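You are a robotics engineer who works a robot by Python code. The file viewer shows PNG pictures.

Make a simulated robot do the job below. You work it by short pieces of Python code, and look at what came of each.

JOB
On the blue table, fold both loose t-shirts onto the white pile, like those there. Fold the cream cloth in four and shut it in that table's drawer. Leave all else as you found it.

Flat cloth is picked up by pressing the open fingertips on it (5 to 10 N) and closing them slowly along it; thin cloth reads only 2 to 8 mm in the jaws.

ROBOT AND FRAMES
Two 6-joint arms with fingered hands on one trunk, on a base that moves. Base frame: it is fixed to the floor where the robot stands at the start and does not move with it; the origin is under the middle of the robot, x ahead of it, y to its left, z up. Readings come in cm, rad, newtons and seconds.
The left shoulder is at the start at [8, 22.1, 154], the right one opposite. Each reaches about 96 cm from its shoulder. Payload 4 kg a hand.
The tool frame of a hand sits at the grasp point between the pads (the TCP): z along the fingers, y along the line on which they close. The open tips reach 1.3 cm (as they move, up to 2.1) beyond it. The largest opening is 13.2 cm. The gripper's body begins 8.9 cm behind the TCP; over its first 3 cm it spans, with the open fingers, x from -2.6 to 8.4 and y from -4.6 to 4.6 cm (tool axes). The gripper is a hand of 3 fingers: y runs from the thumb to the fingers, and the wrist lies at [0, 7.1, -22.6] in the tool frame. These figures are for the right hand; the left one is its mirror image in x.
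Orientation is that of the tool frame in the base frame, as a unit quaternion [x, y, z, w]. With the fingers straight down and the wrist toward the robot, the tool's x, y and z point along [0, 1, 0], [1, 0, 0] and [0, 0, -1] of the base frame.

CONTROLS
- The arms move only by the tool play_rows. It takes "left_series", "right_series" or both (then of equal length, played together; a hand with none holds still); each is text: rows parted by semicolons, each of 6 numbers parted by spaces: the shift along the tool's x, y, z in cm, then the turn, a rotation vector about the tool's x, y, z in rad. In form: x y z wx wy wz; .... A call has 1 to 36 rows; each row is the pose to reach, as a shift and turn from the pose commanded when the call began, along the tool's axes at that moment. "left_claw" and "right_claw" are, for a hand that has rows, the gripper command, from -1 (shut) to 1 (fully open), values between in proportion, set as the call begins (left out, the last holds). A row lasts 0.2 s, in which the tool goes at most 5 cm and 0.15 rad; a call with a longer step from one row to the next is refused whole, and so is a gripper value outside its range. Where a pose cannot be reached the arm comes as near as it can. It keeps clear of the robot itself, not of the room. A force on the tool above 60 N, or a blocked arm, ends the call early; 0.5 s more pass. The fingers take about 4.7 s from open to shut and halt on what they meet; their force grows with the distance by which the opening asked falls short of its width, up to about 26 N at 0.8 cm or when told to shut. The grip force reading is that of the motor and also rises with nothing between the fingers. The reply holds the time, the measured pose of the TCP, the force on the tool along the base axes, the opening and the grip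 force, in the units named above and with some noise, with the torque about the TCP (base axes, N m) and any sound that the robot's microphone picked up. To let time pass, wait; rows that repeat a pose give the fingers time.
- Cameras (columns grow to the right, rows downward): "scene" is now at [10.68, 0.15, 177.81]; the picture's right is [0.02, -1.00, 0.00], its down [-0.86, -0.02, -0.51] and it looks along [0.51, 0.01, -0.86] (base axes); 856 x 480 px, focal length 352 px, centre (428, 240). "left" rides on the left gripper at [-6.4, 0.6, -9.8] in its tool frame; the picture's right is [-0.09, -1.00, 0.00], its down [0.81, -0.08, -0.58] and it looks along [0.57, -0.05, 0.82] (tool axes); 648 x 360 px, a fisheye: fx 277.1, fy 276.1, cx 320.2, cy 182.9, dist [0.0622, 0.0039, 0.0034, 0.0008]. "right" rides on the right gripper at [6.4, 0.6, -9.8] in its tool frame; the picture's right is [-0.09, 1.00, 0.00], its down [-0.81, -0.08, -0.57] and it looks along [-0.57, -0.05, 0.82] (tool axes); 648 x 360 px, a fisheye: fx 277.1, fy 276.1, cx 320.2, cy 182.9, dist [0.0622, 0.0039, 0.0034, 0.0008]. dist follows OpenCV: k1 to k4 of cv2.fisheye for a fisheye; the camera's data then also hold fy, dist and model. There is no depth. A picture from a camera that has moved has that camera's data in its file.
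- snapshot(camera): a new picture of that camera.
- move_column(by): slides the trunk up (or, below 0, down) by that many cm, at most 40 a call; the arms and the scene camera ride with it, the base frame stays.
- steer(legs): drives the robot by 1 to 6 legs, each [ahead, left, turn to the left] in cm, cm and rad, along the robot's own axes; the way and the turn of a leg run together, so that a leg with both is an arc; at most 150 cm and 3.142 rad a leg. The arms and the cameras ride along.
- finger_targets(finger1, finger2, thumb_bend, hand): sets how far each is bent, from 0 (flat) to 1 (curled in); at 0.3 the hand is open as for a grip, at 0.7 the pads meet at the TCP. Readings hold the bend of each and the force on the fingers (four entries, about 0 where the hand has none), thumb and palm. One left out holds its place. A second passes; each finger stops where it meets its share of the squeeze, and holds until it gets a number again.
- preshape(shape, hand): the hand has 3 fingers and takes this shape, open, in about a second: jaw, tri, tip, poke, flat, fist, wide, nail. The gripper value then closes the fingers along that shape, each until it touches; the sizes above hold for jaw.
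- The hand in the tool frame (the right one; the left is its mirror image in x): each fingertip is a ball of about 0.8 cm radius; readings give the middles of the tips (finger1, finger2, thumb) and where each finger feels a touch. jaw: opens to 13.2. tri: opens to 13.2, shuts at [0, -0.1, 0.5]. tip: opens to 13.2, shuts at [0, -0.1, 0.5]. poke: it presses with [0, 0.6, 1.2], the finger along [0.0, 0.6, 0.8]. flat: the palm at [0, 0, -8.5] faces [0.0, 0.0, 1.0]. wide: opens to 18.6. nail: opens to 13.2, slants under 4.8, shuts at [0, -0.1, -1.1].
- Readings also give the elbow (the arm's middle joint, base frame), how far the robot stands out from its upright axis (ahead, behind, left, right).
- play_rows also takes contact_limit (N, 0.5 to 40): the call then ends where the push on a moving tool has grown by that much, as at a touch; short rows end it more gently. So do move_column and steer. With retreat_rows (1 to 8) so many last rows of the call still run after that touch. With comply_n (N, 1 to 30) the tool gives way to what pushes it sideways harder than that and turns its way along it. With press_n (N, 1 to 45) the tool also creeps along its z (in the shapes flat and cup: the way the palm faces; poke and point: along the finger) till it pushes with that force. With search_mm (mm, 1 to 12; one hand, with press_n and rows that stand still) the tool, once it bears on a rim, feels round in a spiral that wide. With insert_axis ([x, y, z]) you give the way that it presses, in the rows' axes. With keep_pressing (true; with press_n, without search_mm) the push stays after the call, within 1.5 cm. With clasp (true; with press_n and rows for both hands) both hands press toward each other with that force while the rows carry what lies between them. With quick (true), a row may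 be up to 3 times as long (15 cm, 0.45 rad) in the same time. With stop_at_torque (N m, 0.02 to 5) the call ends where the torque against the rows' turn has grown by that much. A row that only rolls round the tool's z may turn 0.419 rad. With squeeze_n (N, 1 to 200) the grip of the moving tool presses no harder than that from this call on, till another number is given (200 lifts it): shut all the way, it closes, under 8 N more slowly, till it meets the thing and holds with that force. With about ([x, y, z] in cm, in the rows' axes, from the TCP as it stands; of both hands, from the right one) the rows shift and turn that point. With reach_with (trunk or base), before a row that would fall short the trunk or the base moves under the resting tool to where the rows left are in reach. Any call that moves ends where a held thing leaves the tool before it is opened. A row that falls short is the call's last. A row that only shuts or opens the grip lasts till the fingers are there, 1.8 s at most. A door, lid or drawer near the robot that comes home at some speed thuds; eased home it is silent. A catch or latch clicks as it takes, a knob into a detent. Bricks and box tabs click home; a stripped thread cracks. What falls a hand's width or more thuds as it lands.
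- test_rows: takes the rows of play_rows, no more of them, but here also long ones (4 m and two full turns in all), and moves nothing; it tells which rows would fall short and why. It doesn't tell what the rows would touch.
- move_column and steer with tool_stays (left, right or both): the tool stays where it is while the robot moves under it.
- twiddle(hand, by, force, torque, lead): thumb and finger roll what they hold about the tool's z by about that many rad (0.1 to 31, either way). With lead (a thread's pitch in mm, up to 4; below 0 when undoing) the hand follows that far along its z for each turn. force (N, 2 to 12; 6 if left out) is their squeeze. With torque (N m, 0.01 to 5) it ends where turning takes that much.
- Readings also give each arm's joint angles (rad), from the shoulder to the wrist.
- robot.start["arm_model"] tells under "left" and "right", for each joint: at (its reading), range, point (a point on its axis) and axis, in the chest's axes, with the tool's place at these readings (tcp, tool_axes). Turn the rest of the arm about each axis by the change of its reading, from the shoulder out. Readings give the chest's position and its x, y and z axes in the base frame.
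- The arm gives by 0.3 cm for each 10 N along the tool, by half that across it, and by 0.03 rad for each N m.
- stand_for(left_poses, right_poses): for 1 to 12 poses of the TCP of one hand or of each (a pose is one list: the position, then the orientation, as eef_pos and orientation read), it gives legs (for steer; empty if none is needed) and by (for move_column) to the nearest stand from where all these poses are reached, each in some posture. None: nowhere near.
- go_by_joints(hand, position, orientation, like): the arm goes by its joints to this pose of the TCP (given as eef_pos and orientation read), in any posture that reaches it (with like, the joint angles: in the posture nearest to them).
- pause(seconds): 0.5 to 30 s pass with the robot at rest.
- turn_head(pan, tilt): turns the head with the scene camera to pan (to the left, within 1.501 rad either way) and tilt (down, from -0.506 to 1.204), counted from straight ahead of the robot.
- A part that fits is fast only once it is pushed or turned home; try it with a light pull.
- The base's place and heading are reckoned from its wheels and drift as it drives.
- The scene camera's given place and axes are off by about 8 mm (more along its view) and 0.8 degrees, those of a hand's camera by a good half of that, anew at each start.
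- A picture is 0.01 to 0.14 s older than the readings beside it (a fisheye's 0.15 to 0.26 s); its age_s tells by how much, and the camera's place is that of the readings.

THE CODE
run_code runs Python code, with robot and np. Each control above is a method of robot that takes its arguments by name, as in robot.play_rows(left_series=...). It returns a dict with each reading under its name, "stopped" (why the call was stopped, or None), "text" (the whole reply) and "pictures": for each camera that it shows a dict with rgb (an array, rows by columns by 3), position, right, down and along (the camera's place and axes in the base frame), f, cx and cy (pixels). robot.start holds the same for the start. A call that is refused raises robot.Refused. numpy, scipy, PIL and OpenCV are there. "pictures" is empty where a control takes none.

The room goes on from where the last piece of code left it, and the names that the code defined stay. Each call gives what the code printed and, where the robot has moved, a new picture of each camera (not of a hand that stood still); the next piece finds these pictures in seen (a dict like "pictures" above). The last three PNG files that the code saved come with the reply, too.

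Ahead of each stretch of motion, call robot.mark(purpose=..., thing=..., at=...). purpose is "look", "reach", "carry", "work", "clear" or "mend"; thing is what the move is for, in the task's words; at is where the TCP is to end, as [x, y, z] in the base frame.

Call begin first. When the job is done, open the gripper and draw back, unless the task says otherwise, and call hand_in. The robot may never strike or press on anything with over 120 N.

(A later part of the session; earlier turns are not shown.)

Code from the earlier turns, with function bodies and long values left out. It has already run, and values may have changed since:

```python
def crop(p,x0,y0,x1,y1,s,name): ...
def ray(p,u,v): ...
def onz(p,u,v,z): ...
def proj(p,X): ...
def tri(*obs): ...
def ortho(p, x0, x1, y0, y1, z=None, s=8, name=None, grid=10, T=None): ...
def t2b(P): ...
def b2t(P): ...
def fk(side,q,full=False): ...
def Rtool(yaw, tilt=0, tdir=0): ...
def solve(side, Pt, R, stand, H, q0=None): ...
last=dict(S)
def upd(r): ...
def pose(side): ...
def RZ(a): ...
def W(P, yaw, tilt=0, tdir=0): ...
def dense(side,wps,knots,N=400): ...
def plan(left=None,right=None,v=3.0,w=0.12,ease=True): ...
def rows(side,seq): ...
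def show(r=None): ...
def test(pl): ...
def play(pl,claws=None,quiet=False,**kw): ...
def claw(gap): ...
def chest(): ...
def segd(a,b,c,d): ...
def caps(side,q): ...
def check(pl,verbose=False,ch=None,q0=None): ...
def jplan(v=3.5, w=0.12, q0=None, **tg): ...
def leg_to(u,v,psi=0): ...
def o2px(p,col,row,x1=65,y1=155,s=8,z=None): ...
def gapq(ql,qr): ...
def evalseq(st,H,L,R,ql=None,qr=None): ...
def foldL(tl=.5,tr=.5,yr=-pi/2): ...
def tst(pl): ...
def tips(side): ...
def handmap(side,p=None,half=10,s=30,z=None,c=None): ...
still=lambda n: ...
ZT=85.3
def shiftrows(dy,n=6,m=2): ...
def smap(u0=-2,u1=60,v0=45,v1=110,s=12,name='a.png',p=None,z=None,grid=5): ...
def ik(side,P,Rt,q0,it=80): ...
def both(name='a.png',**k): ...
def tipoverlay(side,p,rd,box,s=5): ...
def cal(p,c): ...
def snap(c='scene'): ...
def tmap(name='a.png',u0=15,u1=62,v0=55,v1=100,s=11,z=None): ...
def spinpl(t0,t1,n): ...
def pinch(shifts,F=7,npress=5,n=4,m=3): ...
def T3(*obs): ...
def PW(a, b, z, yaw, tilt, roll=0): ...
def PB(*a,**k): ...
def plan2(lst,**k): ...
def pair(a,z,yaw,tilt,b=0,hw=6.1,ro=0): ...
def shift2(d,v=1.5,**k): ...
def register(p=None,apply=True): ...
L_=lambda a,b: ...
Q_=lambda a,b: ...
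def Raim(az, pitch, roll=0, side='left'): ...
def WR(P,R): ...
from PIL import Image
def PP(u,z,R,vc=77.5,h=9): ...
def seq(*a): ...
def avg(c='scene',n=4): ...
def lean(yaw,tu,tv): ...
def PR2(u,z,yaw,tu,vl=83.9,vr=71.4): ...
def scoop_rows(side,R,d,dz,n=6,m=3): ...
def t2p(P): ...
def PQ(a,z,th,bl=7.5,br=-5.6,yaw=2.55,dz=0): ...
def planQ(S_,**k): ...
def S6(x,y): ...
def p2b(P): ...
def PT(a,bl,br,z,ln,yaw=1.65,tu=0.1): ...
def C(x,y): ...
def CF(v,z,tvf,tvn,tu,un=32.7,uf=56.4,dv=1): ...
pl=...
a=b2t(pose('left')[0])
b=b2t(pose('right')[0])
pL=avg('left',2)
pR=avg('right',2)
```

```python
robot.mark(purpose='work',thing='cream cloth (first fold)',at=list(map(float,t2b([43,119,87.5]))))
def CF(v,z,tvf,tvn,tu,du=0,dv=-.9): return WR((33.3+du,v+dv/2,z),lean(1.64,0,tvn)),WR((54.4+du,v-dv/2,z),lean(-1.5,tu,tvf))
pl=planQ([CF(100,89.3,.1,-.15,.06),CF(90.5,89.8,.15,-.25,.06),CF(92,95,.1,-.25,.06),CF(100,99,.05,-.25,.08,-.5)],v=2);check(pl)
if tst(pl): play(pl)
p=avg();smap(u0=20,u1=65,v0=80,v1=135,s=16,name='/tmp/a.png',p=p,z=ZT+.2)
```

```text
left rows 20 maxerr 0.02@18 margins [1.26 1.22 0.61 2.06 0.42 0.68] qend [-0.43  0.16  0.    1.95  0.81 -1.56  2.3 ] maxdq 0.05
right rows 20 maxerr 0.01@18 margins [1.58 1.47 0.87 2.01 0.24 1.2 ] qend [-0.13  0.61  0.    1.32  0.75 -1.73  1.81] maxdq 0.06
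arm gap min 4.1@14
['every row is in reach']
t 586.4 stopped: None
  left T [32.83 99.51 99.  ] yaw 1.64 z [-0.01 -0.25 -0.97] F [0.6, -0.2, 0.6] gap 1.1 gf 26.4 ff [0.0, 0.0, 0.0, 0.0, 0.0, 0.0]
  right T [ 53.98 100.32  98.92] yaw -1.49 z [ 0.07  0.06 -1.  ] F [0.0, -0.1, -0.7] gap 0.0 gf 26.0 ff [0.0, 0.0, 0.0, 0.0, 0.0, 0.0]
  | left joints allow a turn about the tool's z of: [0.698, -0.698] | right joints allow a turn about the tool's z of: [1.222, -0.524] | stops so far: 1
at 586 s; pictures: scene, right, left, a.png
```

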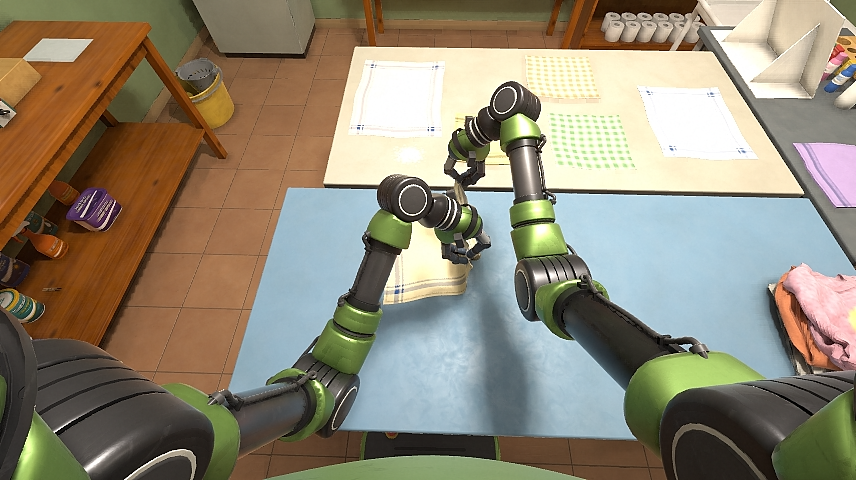

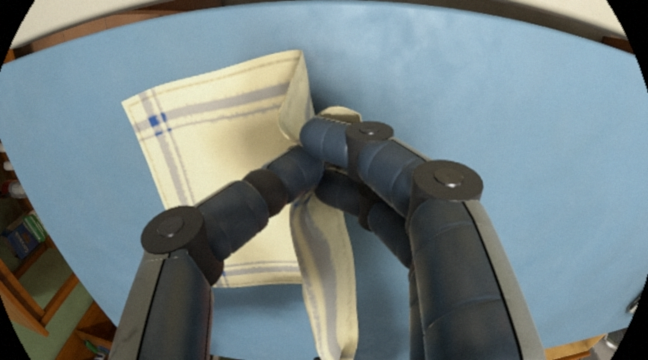

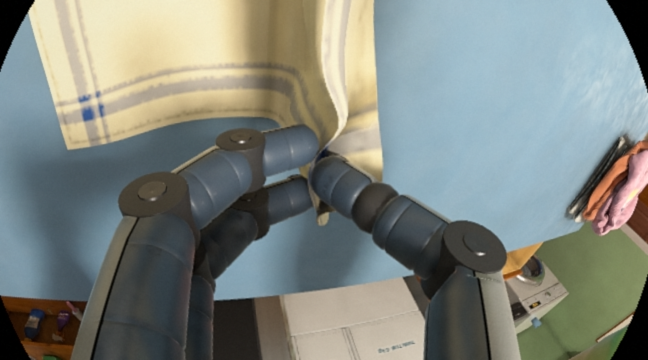

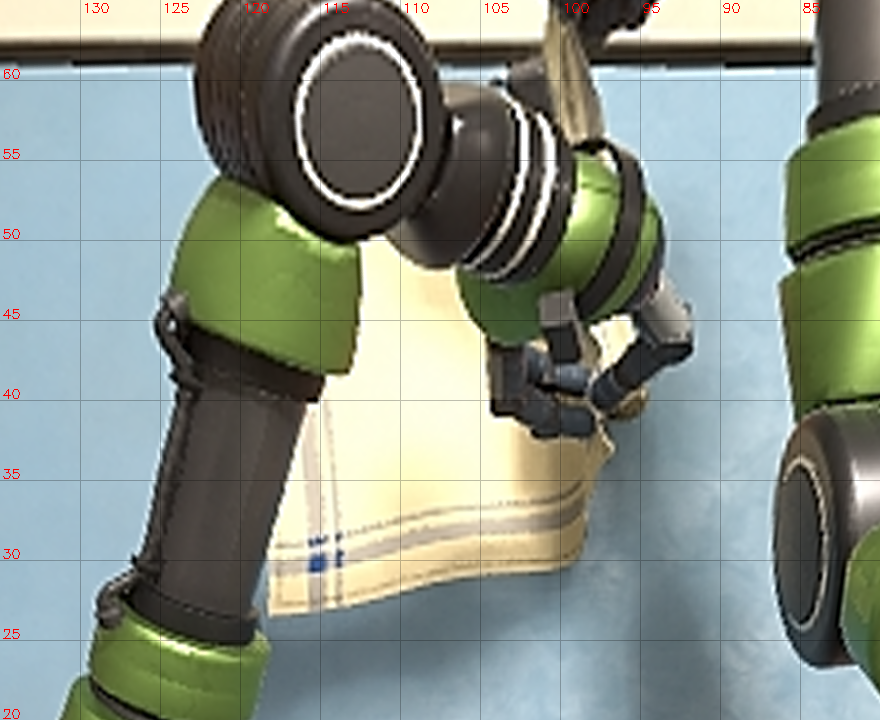

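```python
pL=snap('left');pR=snap('right')
NL=b2t(onz(pL,66.5,149,ZT+.1));FL=b2t(onz(pR,121.5,102,ZT+.1));print(NL,FL,np.linalg.norm(NL-FL))
e1=(FL-NL)/np.linalg.norm(FL-NL);e2=np.array([-e1[1],e1[0],0]);print(e1,e2)
Pn=NL+e1*3.0-e2*4.8;Pf=FL-e1*3.0-e2*4.4;print(Pn,Pf,np.linalg.norm(Pn-Pf))
def CE(dv,z,tvf,tvn,tu): 
    a=Pn+e2*dv;b=Pf+e2*dv;a[2]=z;b[2]=z
    return WR(a,lean(1.66,0,tvn)),WR(b,lean(-1.48,tu,tvf))
pl=planQ([CE(-7,96,-.1,-.3,.1),CE(-2,91,-.2,-.35,.12),CE(0,87.5,-.25,-.35,.12)],v=1.8);check(pl)
if tst(pl): play(pl)
p=avg();smap(u0=20,u1=65,v0=85,v1=135,s=16,name='/tmp/a.png',p=p,z=ZT+.2)
both('/tmp/b.png',half=9,s=30,z=ZT+.3)
```

```text
[ 26.62 119.15  85.4 ] [ 54.48 121.27  85.4 ] 27.94034400729906
[1.   0.08 0.  ] [-0.08  1.    0.  ]
[ 29.97 114.59  85.4 ] [ 51.82 116.66  85.4 ] 21.943989955307217
left rows 14 maxerr 0.02@12 margins [1.46 1.06 0.52 1.82 0.38 0.71] qend [ 0.   -0.1   0.    1.86  1.05 -1.62  1.81] maxdq 0.05
right rows 14 maxerr 0.02@0 margins [1.36 1.4  0.71 2.12 0.28 1.1 ] qend [-0.51  0.77  0.    0.75  0.38 -1.27  1.89] maxdq 0.09
arm gap min 5.1@0
['every row is in reach']
t 589.7 stopped: None
  left T [ 29.96 114.67  87.55] yaw 1.67 z [-0.   -0.34 -0.94] F [1.8, 0.6, 1.2] gap 1.1 gf 25.9 ff [0.0, 0.0, 0.0, 0.1, 0.0, 0.0]
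  right T [ 51.89 116.82  87.57] yaw -1.49 z [ 0.12 -0.24 -0.96] F [-1.3, -0.6, 2.2] gap 0.0 gf 26.2 ff [0.0, 0.0, 0.0, 0.1, 0.0, 0.0]
  | left joints allow a turn about the tool's z of: [0.524, -1.047] | right joints allow a turn about the tool's z of: [0.873, -0.349] | stops so far: 1
at 590 s; pictures: scene, right, left, a.png, b.png
```

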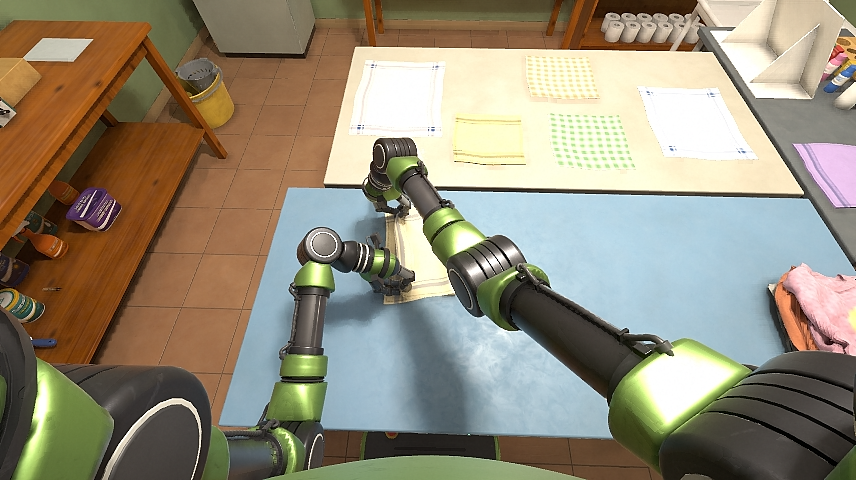

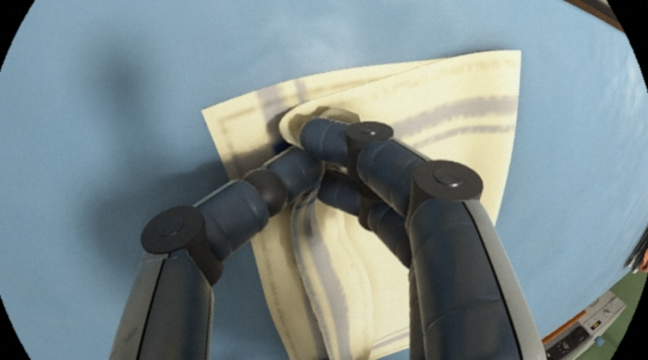

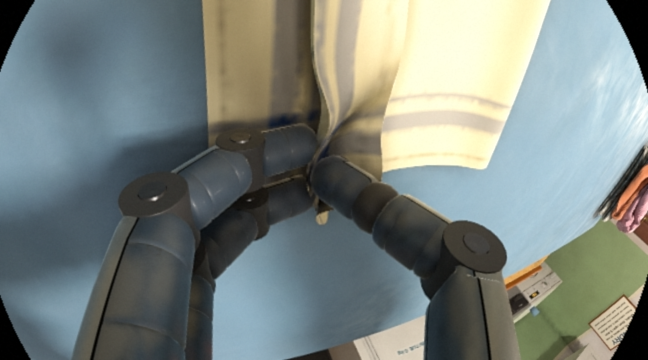

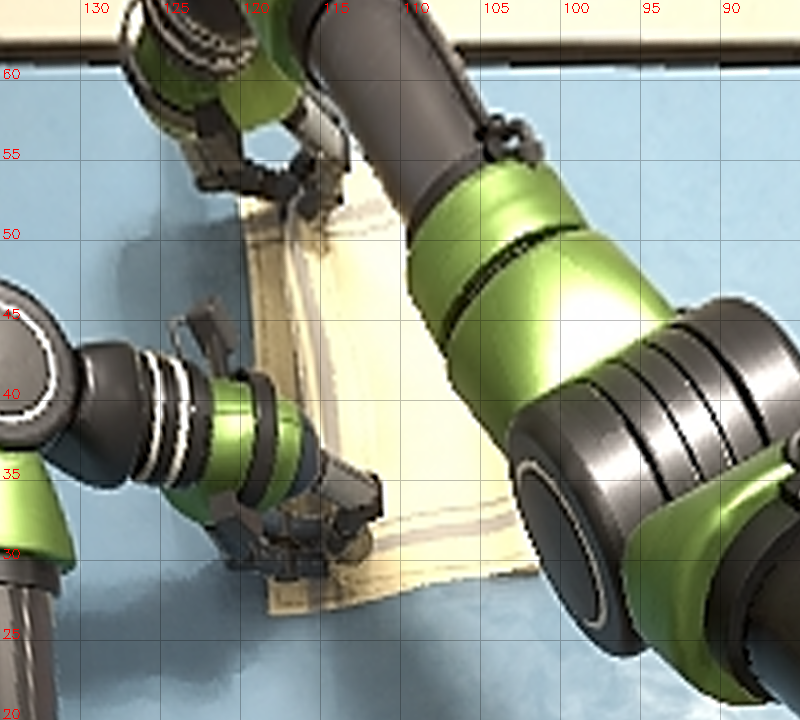

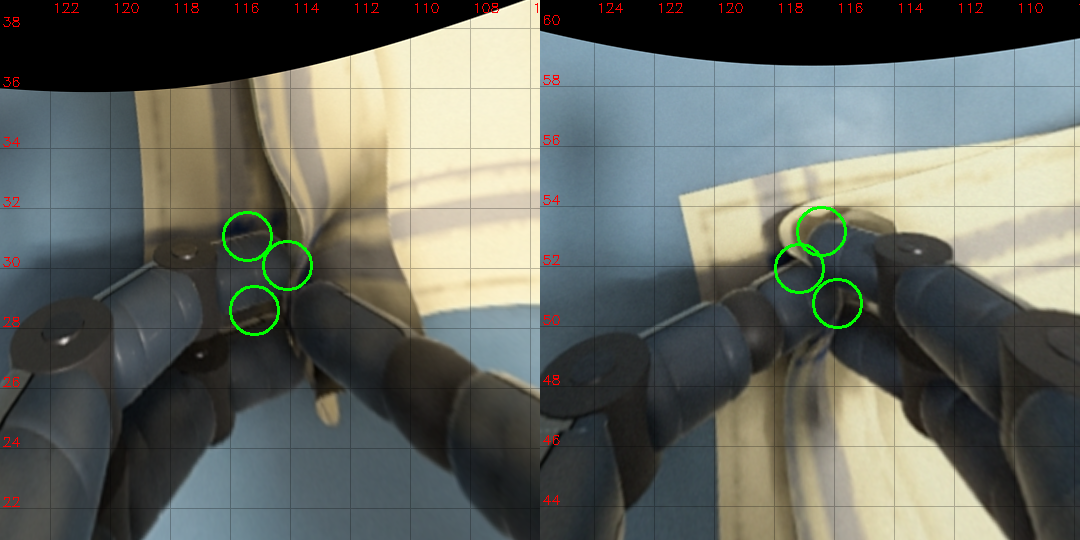

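```python
robot.mark(purpose='clear',thing='cream cloth',at=list(map(float,t2b([41,116,89]))))
pl=planQ([CE(.3,88.3,-.1,-.15,.12)],v=.3,w=.05,ease=False)
play(pl,claws=dict(left=claw(4),right=claw(4)))
both('/tmp/b.png',half=9,s=30,z=ZT+.3)
```

```text
t 591.2 stopped: None
  left T [ 29.98 114.93  88.28] yaw 1.66 z [ 0.01 -0.16 -0.99] F [0.5, 0.1, 0.3] gap 4.07 gf 0.1 ff [0.1, 0.1, 0.1, 0.1, 0.0, 0.0]
  right T [ 51.85 116.9   88.22] yaw -1.49 z [ 0.12 -0.11 -0.99] F [-0.1, -0.4, -0.8] gap 4.11 gf 0.1 ff [0.0, 0.0, 0.1, 0.0, 0.1, 0.1]
  | left joints allow a turn about the tool's z of: [0.524, -1.047] | right joints allow a turn about the tool's z of: [0.873, -0.698] | stops so far: 1
at 591 s; pictures: scene, right, left, b.png
```

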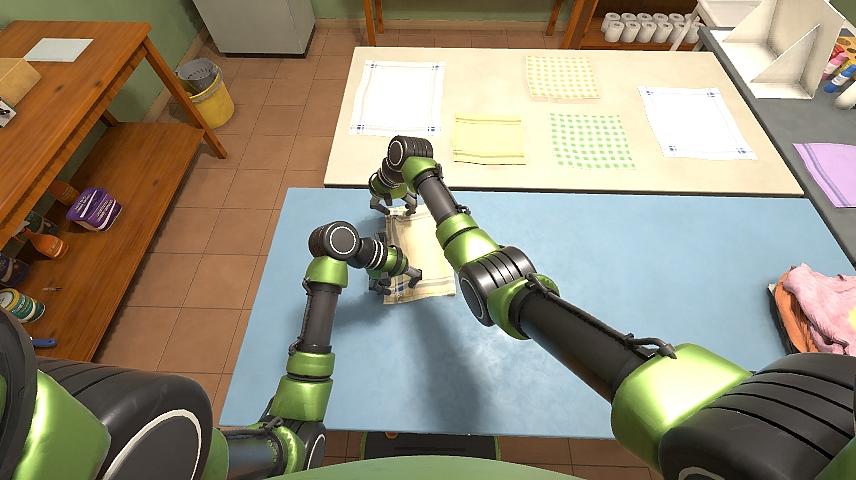

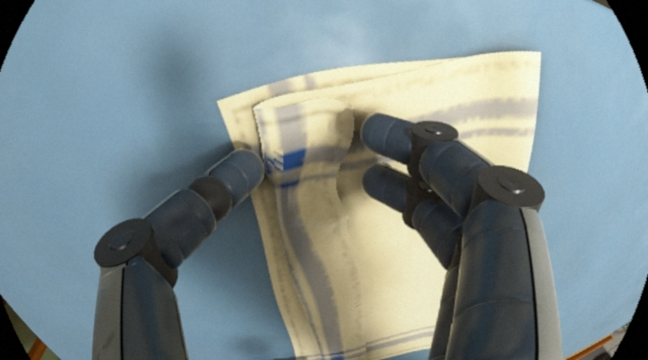

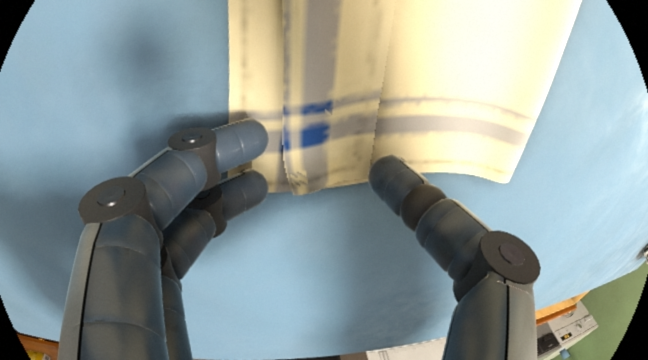

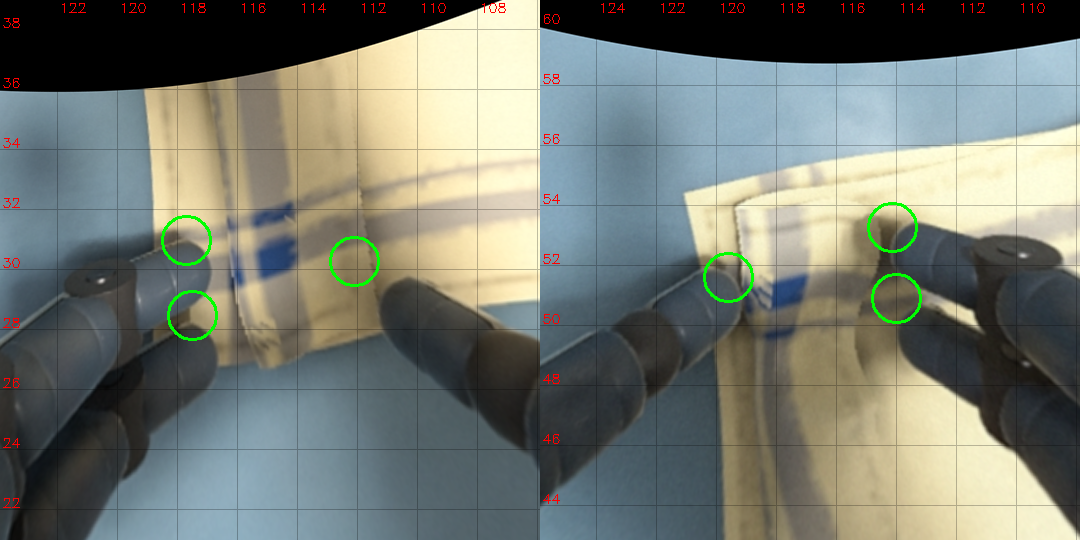

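```python
robot.mark(purpose='work',thing='cream cloth (square the first fold)',at=list(map(float,t2b([41,124,87.2]))))
RLc=lean(1.66,0,0);RRc=lean(-1.48,.08,0)
pl=plan(left=[WR((30.1,114.4,87.9),RLc),WR((30.1,114.4,87.1),RLc)],right=[WR((51.7,116.7,87.9),RRc),WR((51.7,116.7,87.1),RRc)],v=.5,w=.06,ease=False);check(pl)
play(pl,claws=dict(left=claw(5.2),right=claw(5.2)),quiet=True)
upd(robot.play_rows(left_series=still(4),right_series=still(4),press_n=4));show()
print(b2t(tips('left')),b2t(tips('right')))
both('/tmp/a.png',half=9,s=30,z=ZT+.3)
upd(robot.play_rows(left_series=shiftrows(-1.1,3,2),right_series=shiftrows(1.25,3,2),left_claw=claw(7.4),right_claw=claw(7.7),press_n=4));show()
print(b2t(tips('left')),b2t(tips('right')))
both('/tmp/b.png',half=9,s=30,z=ZT+.3)
```

```text
left rows 5 maxerr 0.00@4 margins [1.65 1.08 0.62 2.08 0.38 1.  ] qend [-0.21 -0.06  0.    1.93  0.66 -1.61  1.99] maxdq 0.06
right rows 5 maxerr 0.01@4 margins [1.42 1.47 0.82 2.21 0.71 1.18] qend [-0.42  0.69  0.    0.85  0.65 -1.28  1.76] maxdq 0.04
arm gap min 6.8@2
t 594.2 stopped: None
  left T [ 30.03 114.31  86.57] yaw 1.66 z [ 0.    0.01 -1.  ] F [0.2, 0.1, 0.9] gap 5.19 gf 0.1 ff [0.1, 0.0, 0.0, 0.0, 0.1, 0.0]
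  right T [ 51.73 116.72  86.53] yaw -1.48 z [ 0.08 -0.   -1.  ] F [-1.6, -0.7, 4.8] gap 5.24 gf 0.1 ff [0.1, 0.0, 0.0, 0.1, 0.1, 0.0]
  | left_mean force: [0.33, 0.04, 0.48] | right_mean force: [-0.53, -0.4, 1.1] | left joints allow a turn about the tool's z of: [0.524, -0.873] | right joints allow a turn about the tool's z of: [1.047, -0.524] | stops so far: 1
[[ 31.   117.86  86.07]
 [ 28.55 117.56  86.06]
 [ 30.29 110.83  86.14]] [[ 53.24 113.56  86.21]
 [ 50.91 113.26  85.98]
 [ 51.46 120.22  86.09]]
t 596.0 stopped: None
  left T [ 30.14 113.17  86.45] yaw 1.66 z [ 0.  0. -1.] F [0.9, -1.0, 4.1] gap 7.37 gf 0.0 ff [0.1, 0.1, 0.0, 0.0, 0.0, 0.0]
  right T [ 51.94 115.34  86.49] yaw -1.48 z [ 0.08 -0.01 -1.  ] F [-0.3, -1.5, 5.5] gap 7.92 gf 0.1 ff [0.1, 0.1, 0.0, 0.1, 0.3, 0.0]
  | left_mean force: [0.56, -0.17, 2.92] | right_mean force: [-0.15, 0.23, 3.63] | left joints allow a turn about the tool's z of: [0.698, -0.873] | right joints allow a turn about the tool's z of: [1.047, -0.524] | stops so far: 1
[[ 30.9  117.7   85.94]
 [ 28.53 117.5   85.96]
 [ 30.57 108.48  86.02]] [[ 53.54 110.77  86.2 ]
 [ 51.25 110.13  85.99]
 [ 51.59 120.1   86.05]]
at 596 s; pictures: scene, right, left, a.png, b.png
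```

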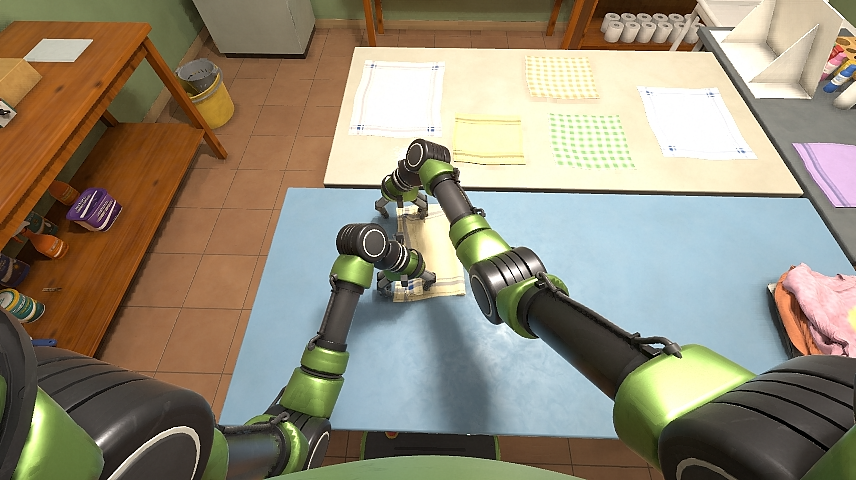

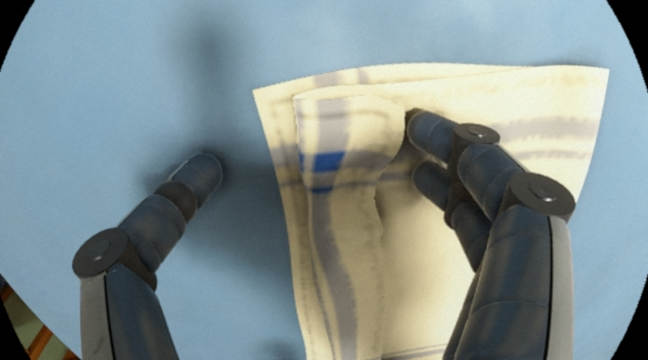

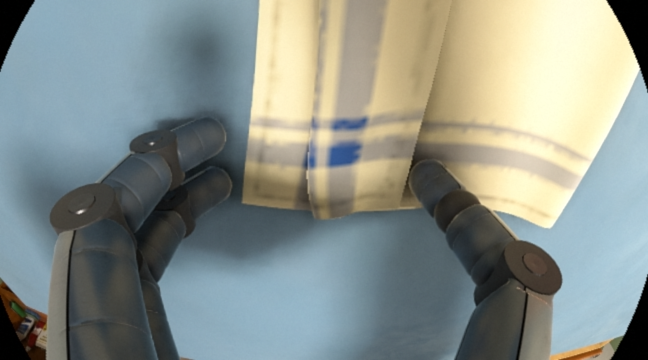

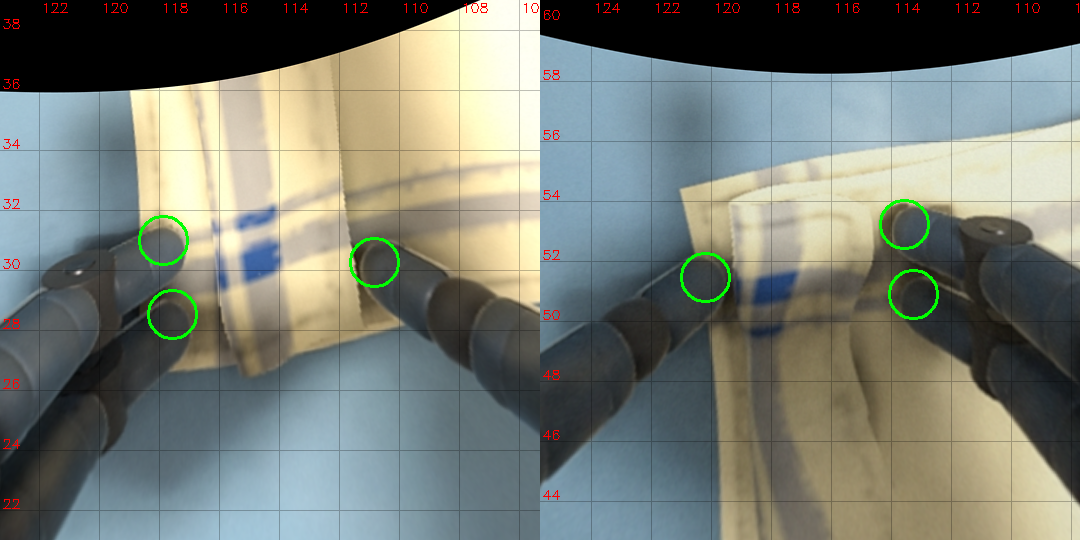

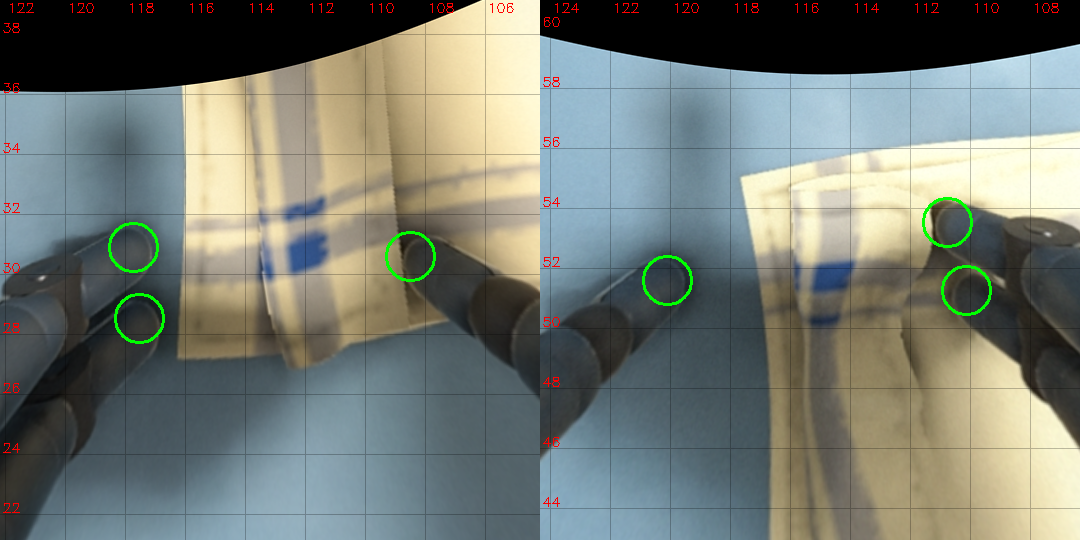

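```python
show()
p=avg('scene',3)
smap(15,65,85,130,16,'m.png',p,ZT)
```

```text
t 596.0 stopped: None
  left T [ 30.14 113.17  86.45] yaw 1.66 z [ 0.  0. -1.] F [0.9, -1.0, 4.1] gap 7.37 gf 0.0 ff [0.1, 0.1, 0.0, 0.0, 0.0, 0.0]
  right T [ 51.94 115.34  86.49] yaw -1.48 z [ 0.08 -0.01 -1.  ] F [-0.3, -1.5, 5.5] gap 7.92 gf 0.1 ff [0.1, 0.1, 0.0, 0.1, 0.3, 0.0]
  | left_mean force: [0.56, -0.17, 2.92] | right_mean force: [-0.15, 0.23, 3.63] | left joints allow a turn about the tool's z of: [0.698, -0.873] | right joints allow a turn about the tool's z of: [1.047, -0.524] | stops so far: 1
at 596 s; pictures: m.png
```

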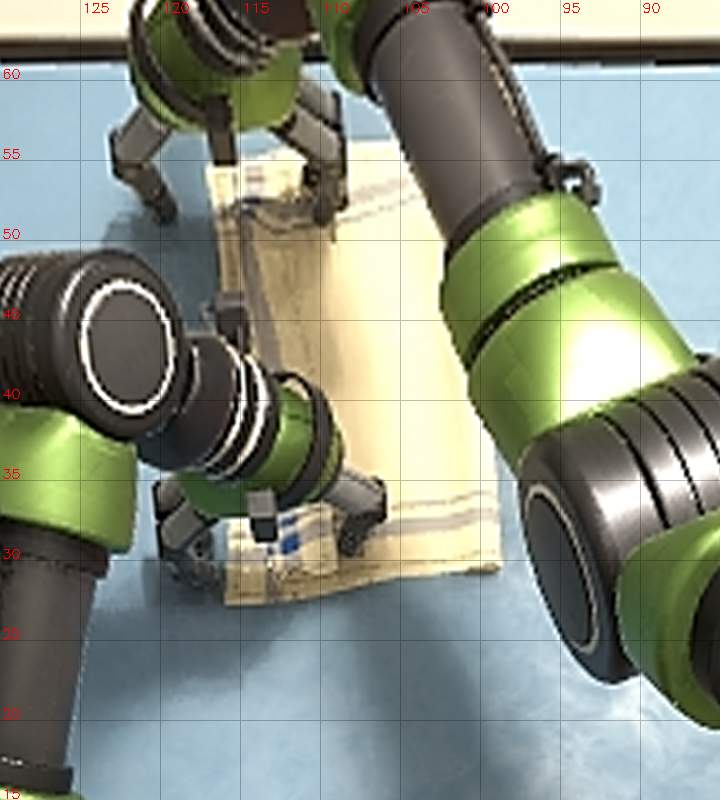

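```python
L=avg('left',2);Rr=avg('right',2)
Image.fromarray(np.vstack([L['rgb'],Rr['rgb']]).astype(np.uint8)).resize((1296,1440),Image.LANCZOS).save('a.png')
print(tips('left'),tips('right'))
Image.fromarray(p['rgb'].astype(np.uint8)).resize((1712,960),Image.LANCZOS).save('b.png')
```

```text
[[84.26 86.35 85.94]
 [81.94 85.8  85.96]
 [85.29 77.18 86.02]] [[107.67  82.84  86.2 ]
 [105.51  81.87  85.99]
 [104.36  91.78  86.05]]
at 596 s; pictures: a.png, b.png
```

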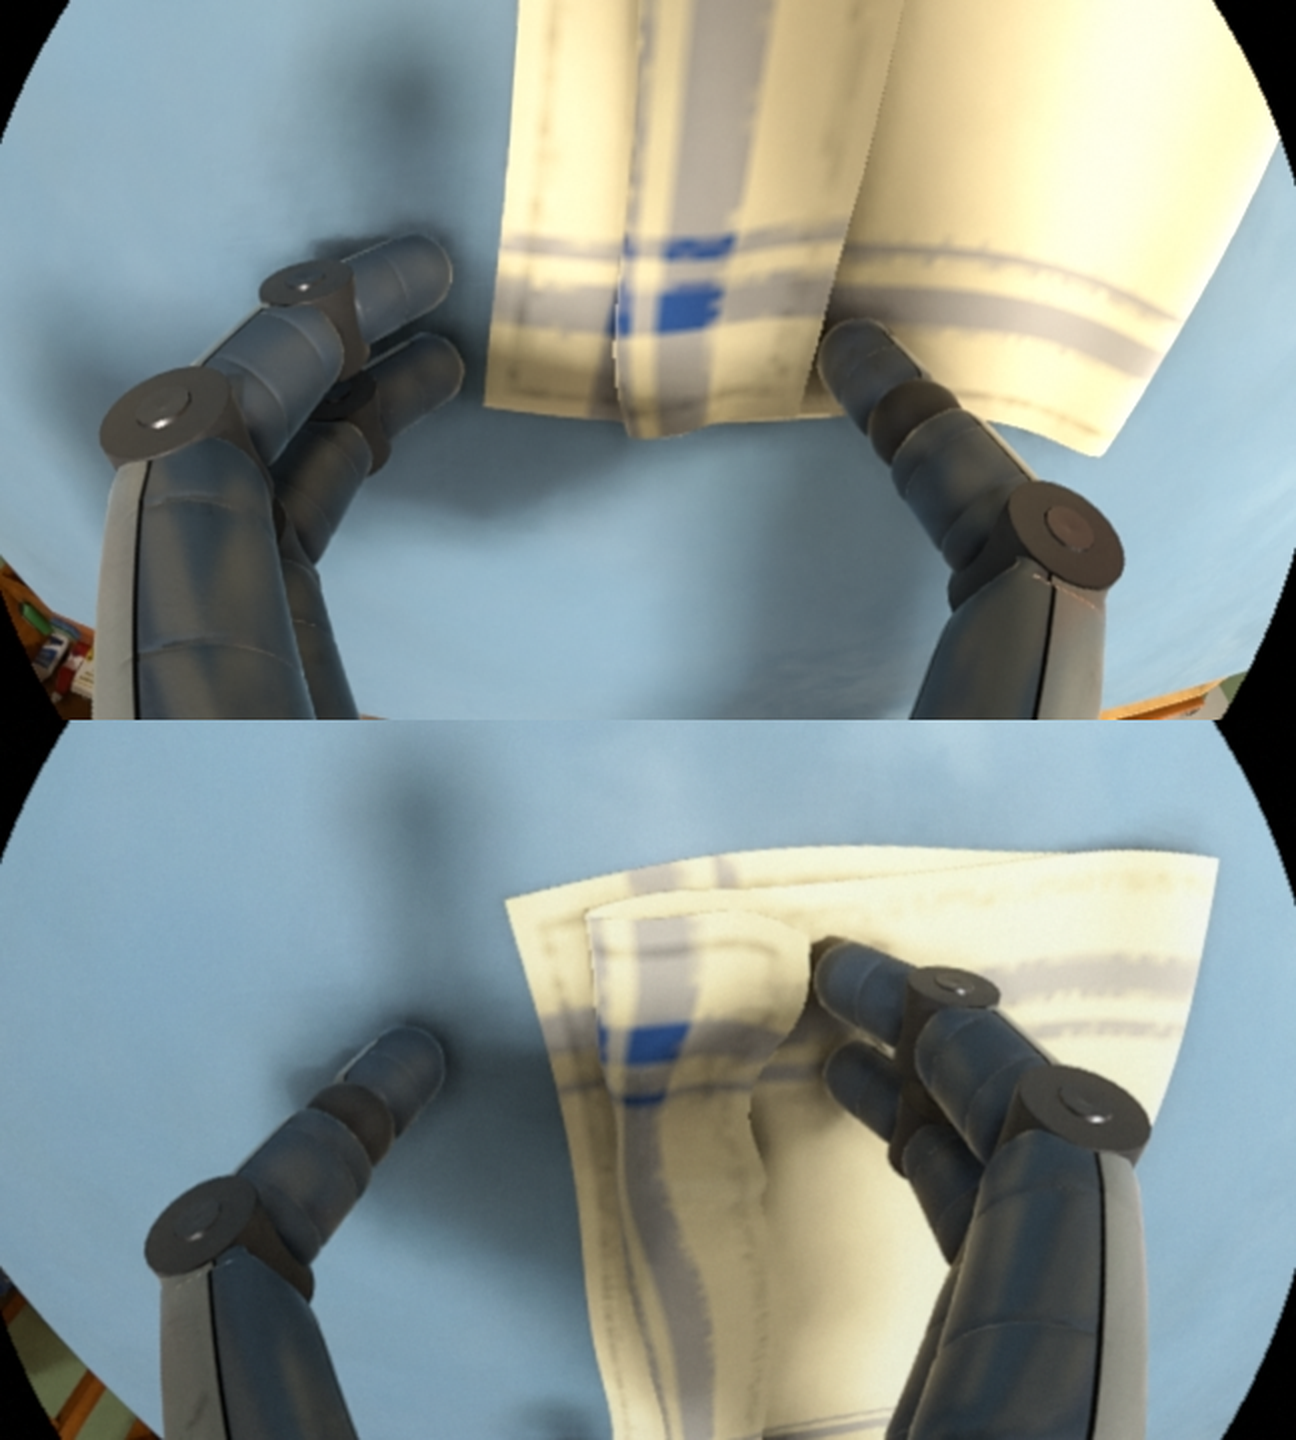

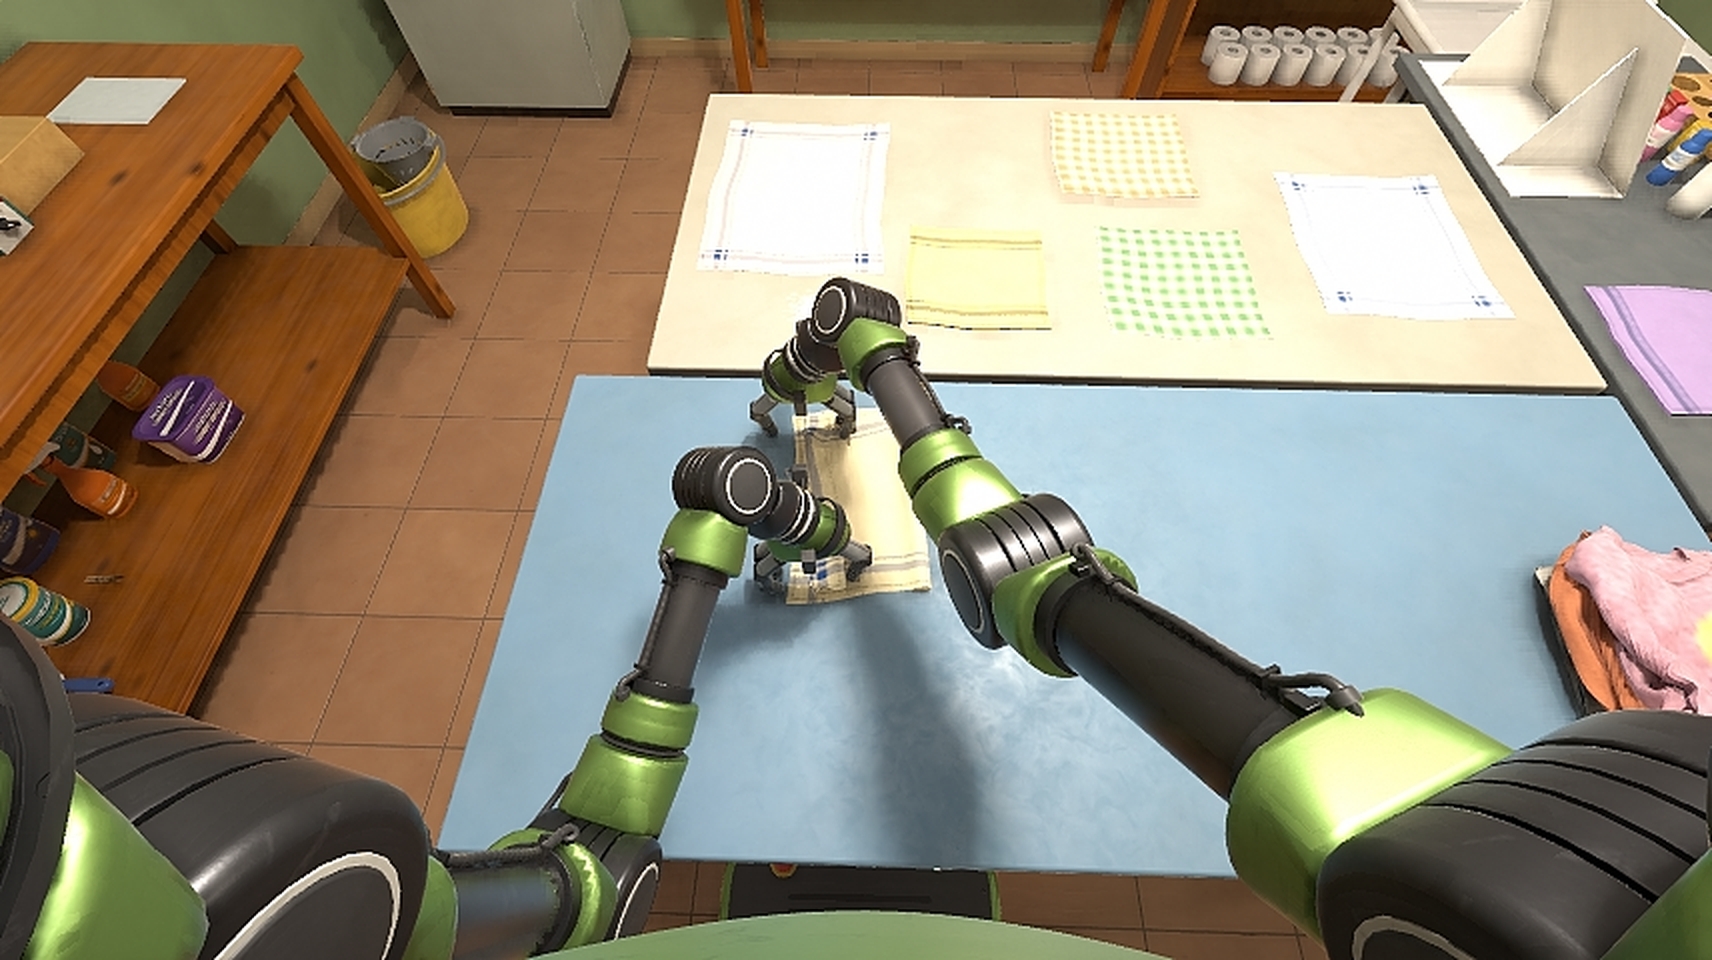

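```python
def oz(P,x,y,z): return np.round(b2t(onz(P,x,y,z)),1)
for nm,P,pts,z in [('L lower edge',L,[(485,405),(505,240),(518,5)],85.5),('L roll',L,[(615,380),(622,250),(640,5)],86.0),('L rim',L,[(803,412),(845,240),(902,5)],86.6),('L fold',L,[(1100,456),(1180,310),(1275,140)],85.8),
   ('R lower edge',Rr,[(506,900-720),(560,1100-720),(590,1270-720),(612,1435-720)],85.5),('R roll',Rr,[(587,912-720),(612,1090-720),(622,1200-720),(672,1435-720)],86.0),('R rim',Rr,[(800,925-720),(750,1110-720),(765,1250-720),(762,1435-720)],86.6),('R fold',Rr,[(1218,858-720),(1195,1000-720),(1160,1125-720)],85.8)]:
    print(nm,[oz(P,x/2,y/2,z).tolist() for x,y in pts])
```

```text
L lower edge [[27.1, 116.3, 85.5], [31.6, 116.0, 85.5], [36.2, 116.2, 85.5]]
L roll [[28.8, 113.3, 86.0], [32.0, 113.6, 86.0], [36.5, 114.1, 86.0]]
L rim [[29.1, 109.0, 86.6], [33.3, 109.6, 86.6], [37.5, 110.0, 86.6]]
L fold [[28.3, 97.3, 85.8], [33.8, 98.3, 85.8], [39.0, 98.1, 85.8]]
R lower edge [[55.0, 117.6, 85.5], [50.2, 116.8, 85.5], [44.1, 116.5, 85.5], [32.2, 116.3, 85.5]]
R roll [[54.8, 115.9, 86.0], [50.8, 115.6, 86.0], [47.4, 115.4, 86.0], [33.2, 113.6, 86.0]]
R rim [[54.7, 111.9, 86.6], [50.6, 112.5, 86.6], [46.0, 111.6, 86.6], [34.0, 109.9, 86.6]]
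R fold [[57.4, 100.0, 85.8], [53.4, 99.0, 85.8], [49.1, 98.0, 85.8]]
at 596 s; pictures: none, as the robot has not moved
```

```python
L=avg('left',5);Rr=avg('right',5)
a=Image.fromarray(L['rgb'][110:240,280:480].astype(np.uint8)).resize((1200,780),Image.LANCZOS)
b=Image.fromarray(Rr['rgb'][70:230,270:470].astype(np.uint8)).resize((1200,960),Image.LANCZOS)
a.save('a.png');b.save('b.png')
print(b2t(L['position']),b2t(Rr['position']))
p=avg('scene',4)
x,y=proj(p,t2b(np.array([29,111,86.])))[:2] if np.ndim(proj(p,t2b(np.array([29,111,86.]))))==1 else proj(p,t2b(np.array([29,111,86.])))[0]
print(x,y)
crop(p,370,195,480,310,9,'c.png')
```

```text
[ 36.21 114.06  96.  ] [ 57.16 115.01  96.74]
413.56698054377654 293.6530372454717
at 596 s; pictures: a.png, b.png, c.png
```

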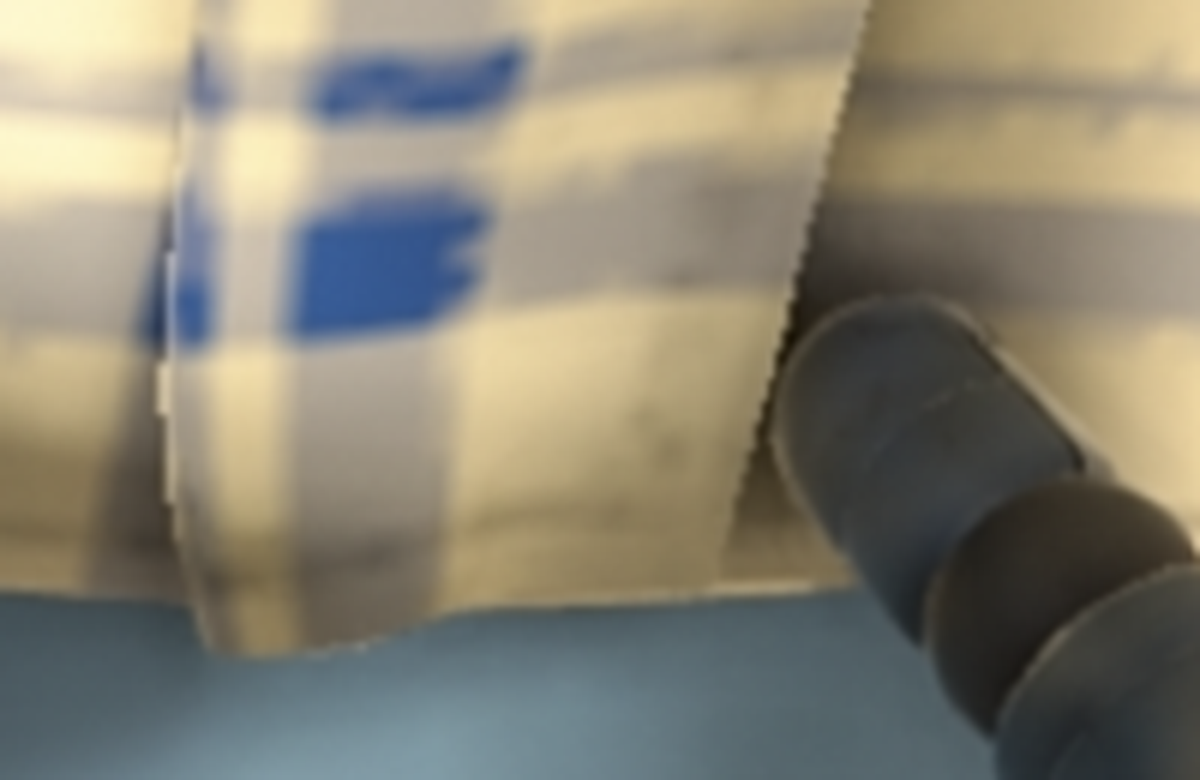

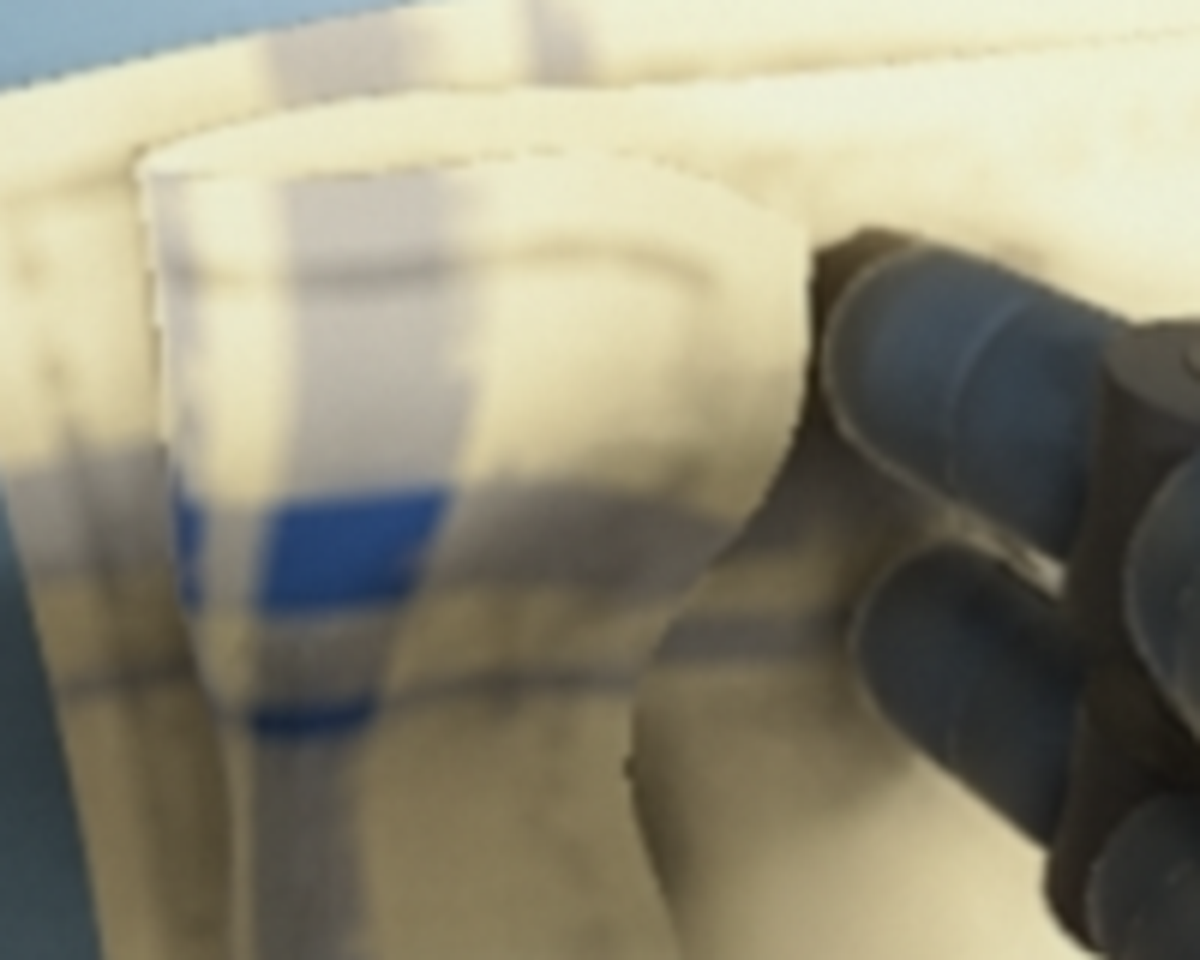

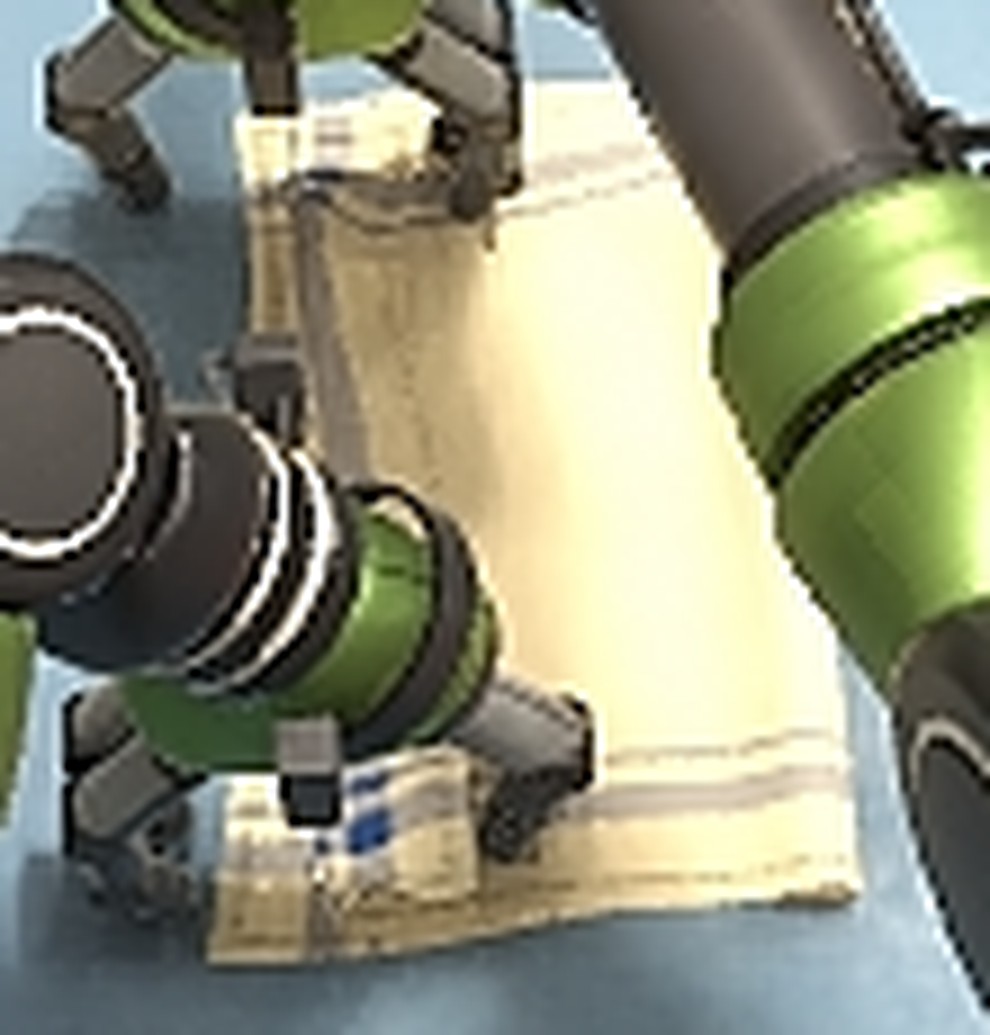

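```python
robot.mark(purpose='mend',thing='cream cloth',at=[float(x) for x in t2b(np.array([30.1,112.9,89.0]))])
RLc2=lean(1.66,0,.03);RRc2=lean(-1.48,.04,.03)
pl={'left':[WR((30.2,113.2,87.05),RLc2)]*2,'right':[WR((51.9,115.3,87.08),RRc2)]*2}
r=play(pl,quiet=True);print(b2t(tips('left')),b2t(tips('right')))
n=12
pl={'left':[WR((30.2,113.2-.3*(i+1)/n,87.05-.13*(i+1)/n),RLc2) for i in range(n)]+[WR((30.2,112.9,86.92),RLc2)]*3,
    'right':[WR((51.9,115.3-.4*(i+1)/n,87.08-.13*(i+1)/n),RRc2) for i in range(n)]+[WR((51.9,114.9,86.95),RRc2)]*3}
r=play(pl,claws=dict(left=-1,right=-1))
print(b2t(tips('left')),b2t(tips('right')))
```

```text
[[ 30.97 117.81  86.6 ]
 [ 28.6  117.61  86.63]
 [ 30.58 108.75  86.39]] [[ 53.4  110.84  86.2 ]
 [ 51.11 111.08  85.96]
 [ 51.46 120.17  86.58]]
t 601.4 stopped: None
  left T [ 30.22 112.95  86.9 ] yaw 1.66 z [-0.    0.03 -1.  ] F [0.8, -0.4, 1.2] gap 0.0 gf 26.2 ff [0.0, 0.1, 0.0, 0.0, 0.0, 0.0]
  right T [ 51.91 114.91  87.07] yaw -1.48 z [ 0.04  0.03 -1.  ] F [0.4, -0.8, 3.7] gap 0.0 gf 26.2 ff [0.0, 0.0, 0.0, 0.0, 0.1, 0.0]
  | left_mean force: [0.52, -0.28, 1.04] | right_mean force: [0.05, 0.11, 1.52] | left joints allow a turn about the tool's z of: [0.698, -0.873] | right joints allow a turn about the tool's z of: [1.047, -0.524] | stops so far: 1
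[[ 31.39 113.51  86.2 ]
 [ 28.97 113.44  86.31]
 [ 30.31 112.34  86.29]] [[ 53.1  114.54  86.58]
 [ 50.8  114.55  86.47]
 [ 51.96 115.68  86.66]]
at 602 s; pictures: scene, right, left
```

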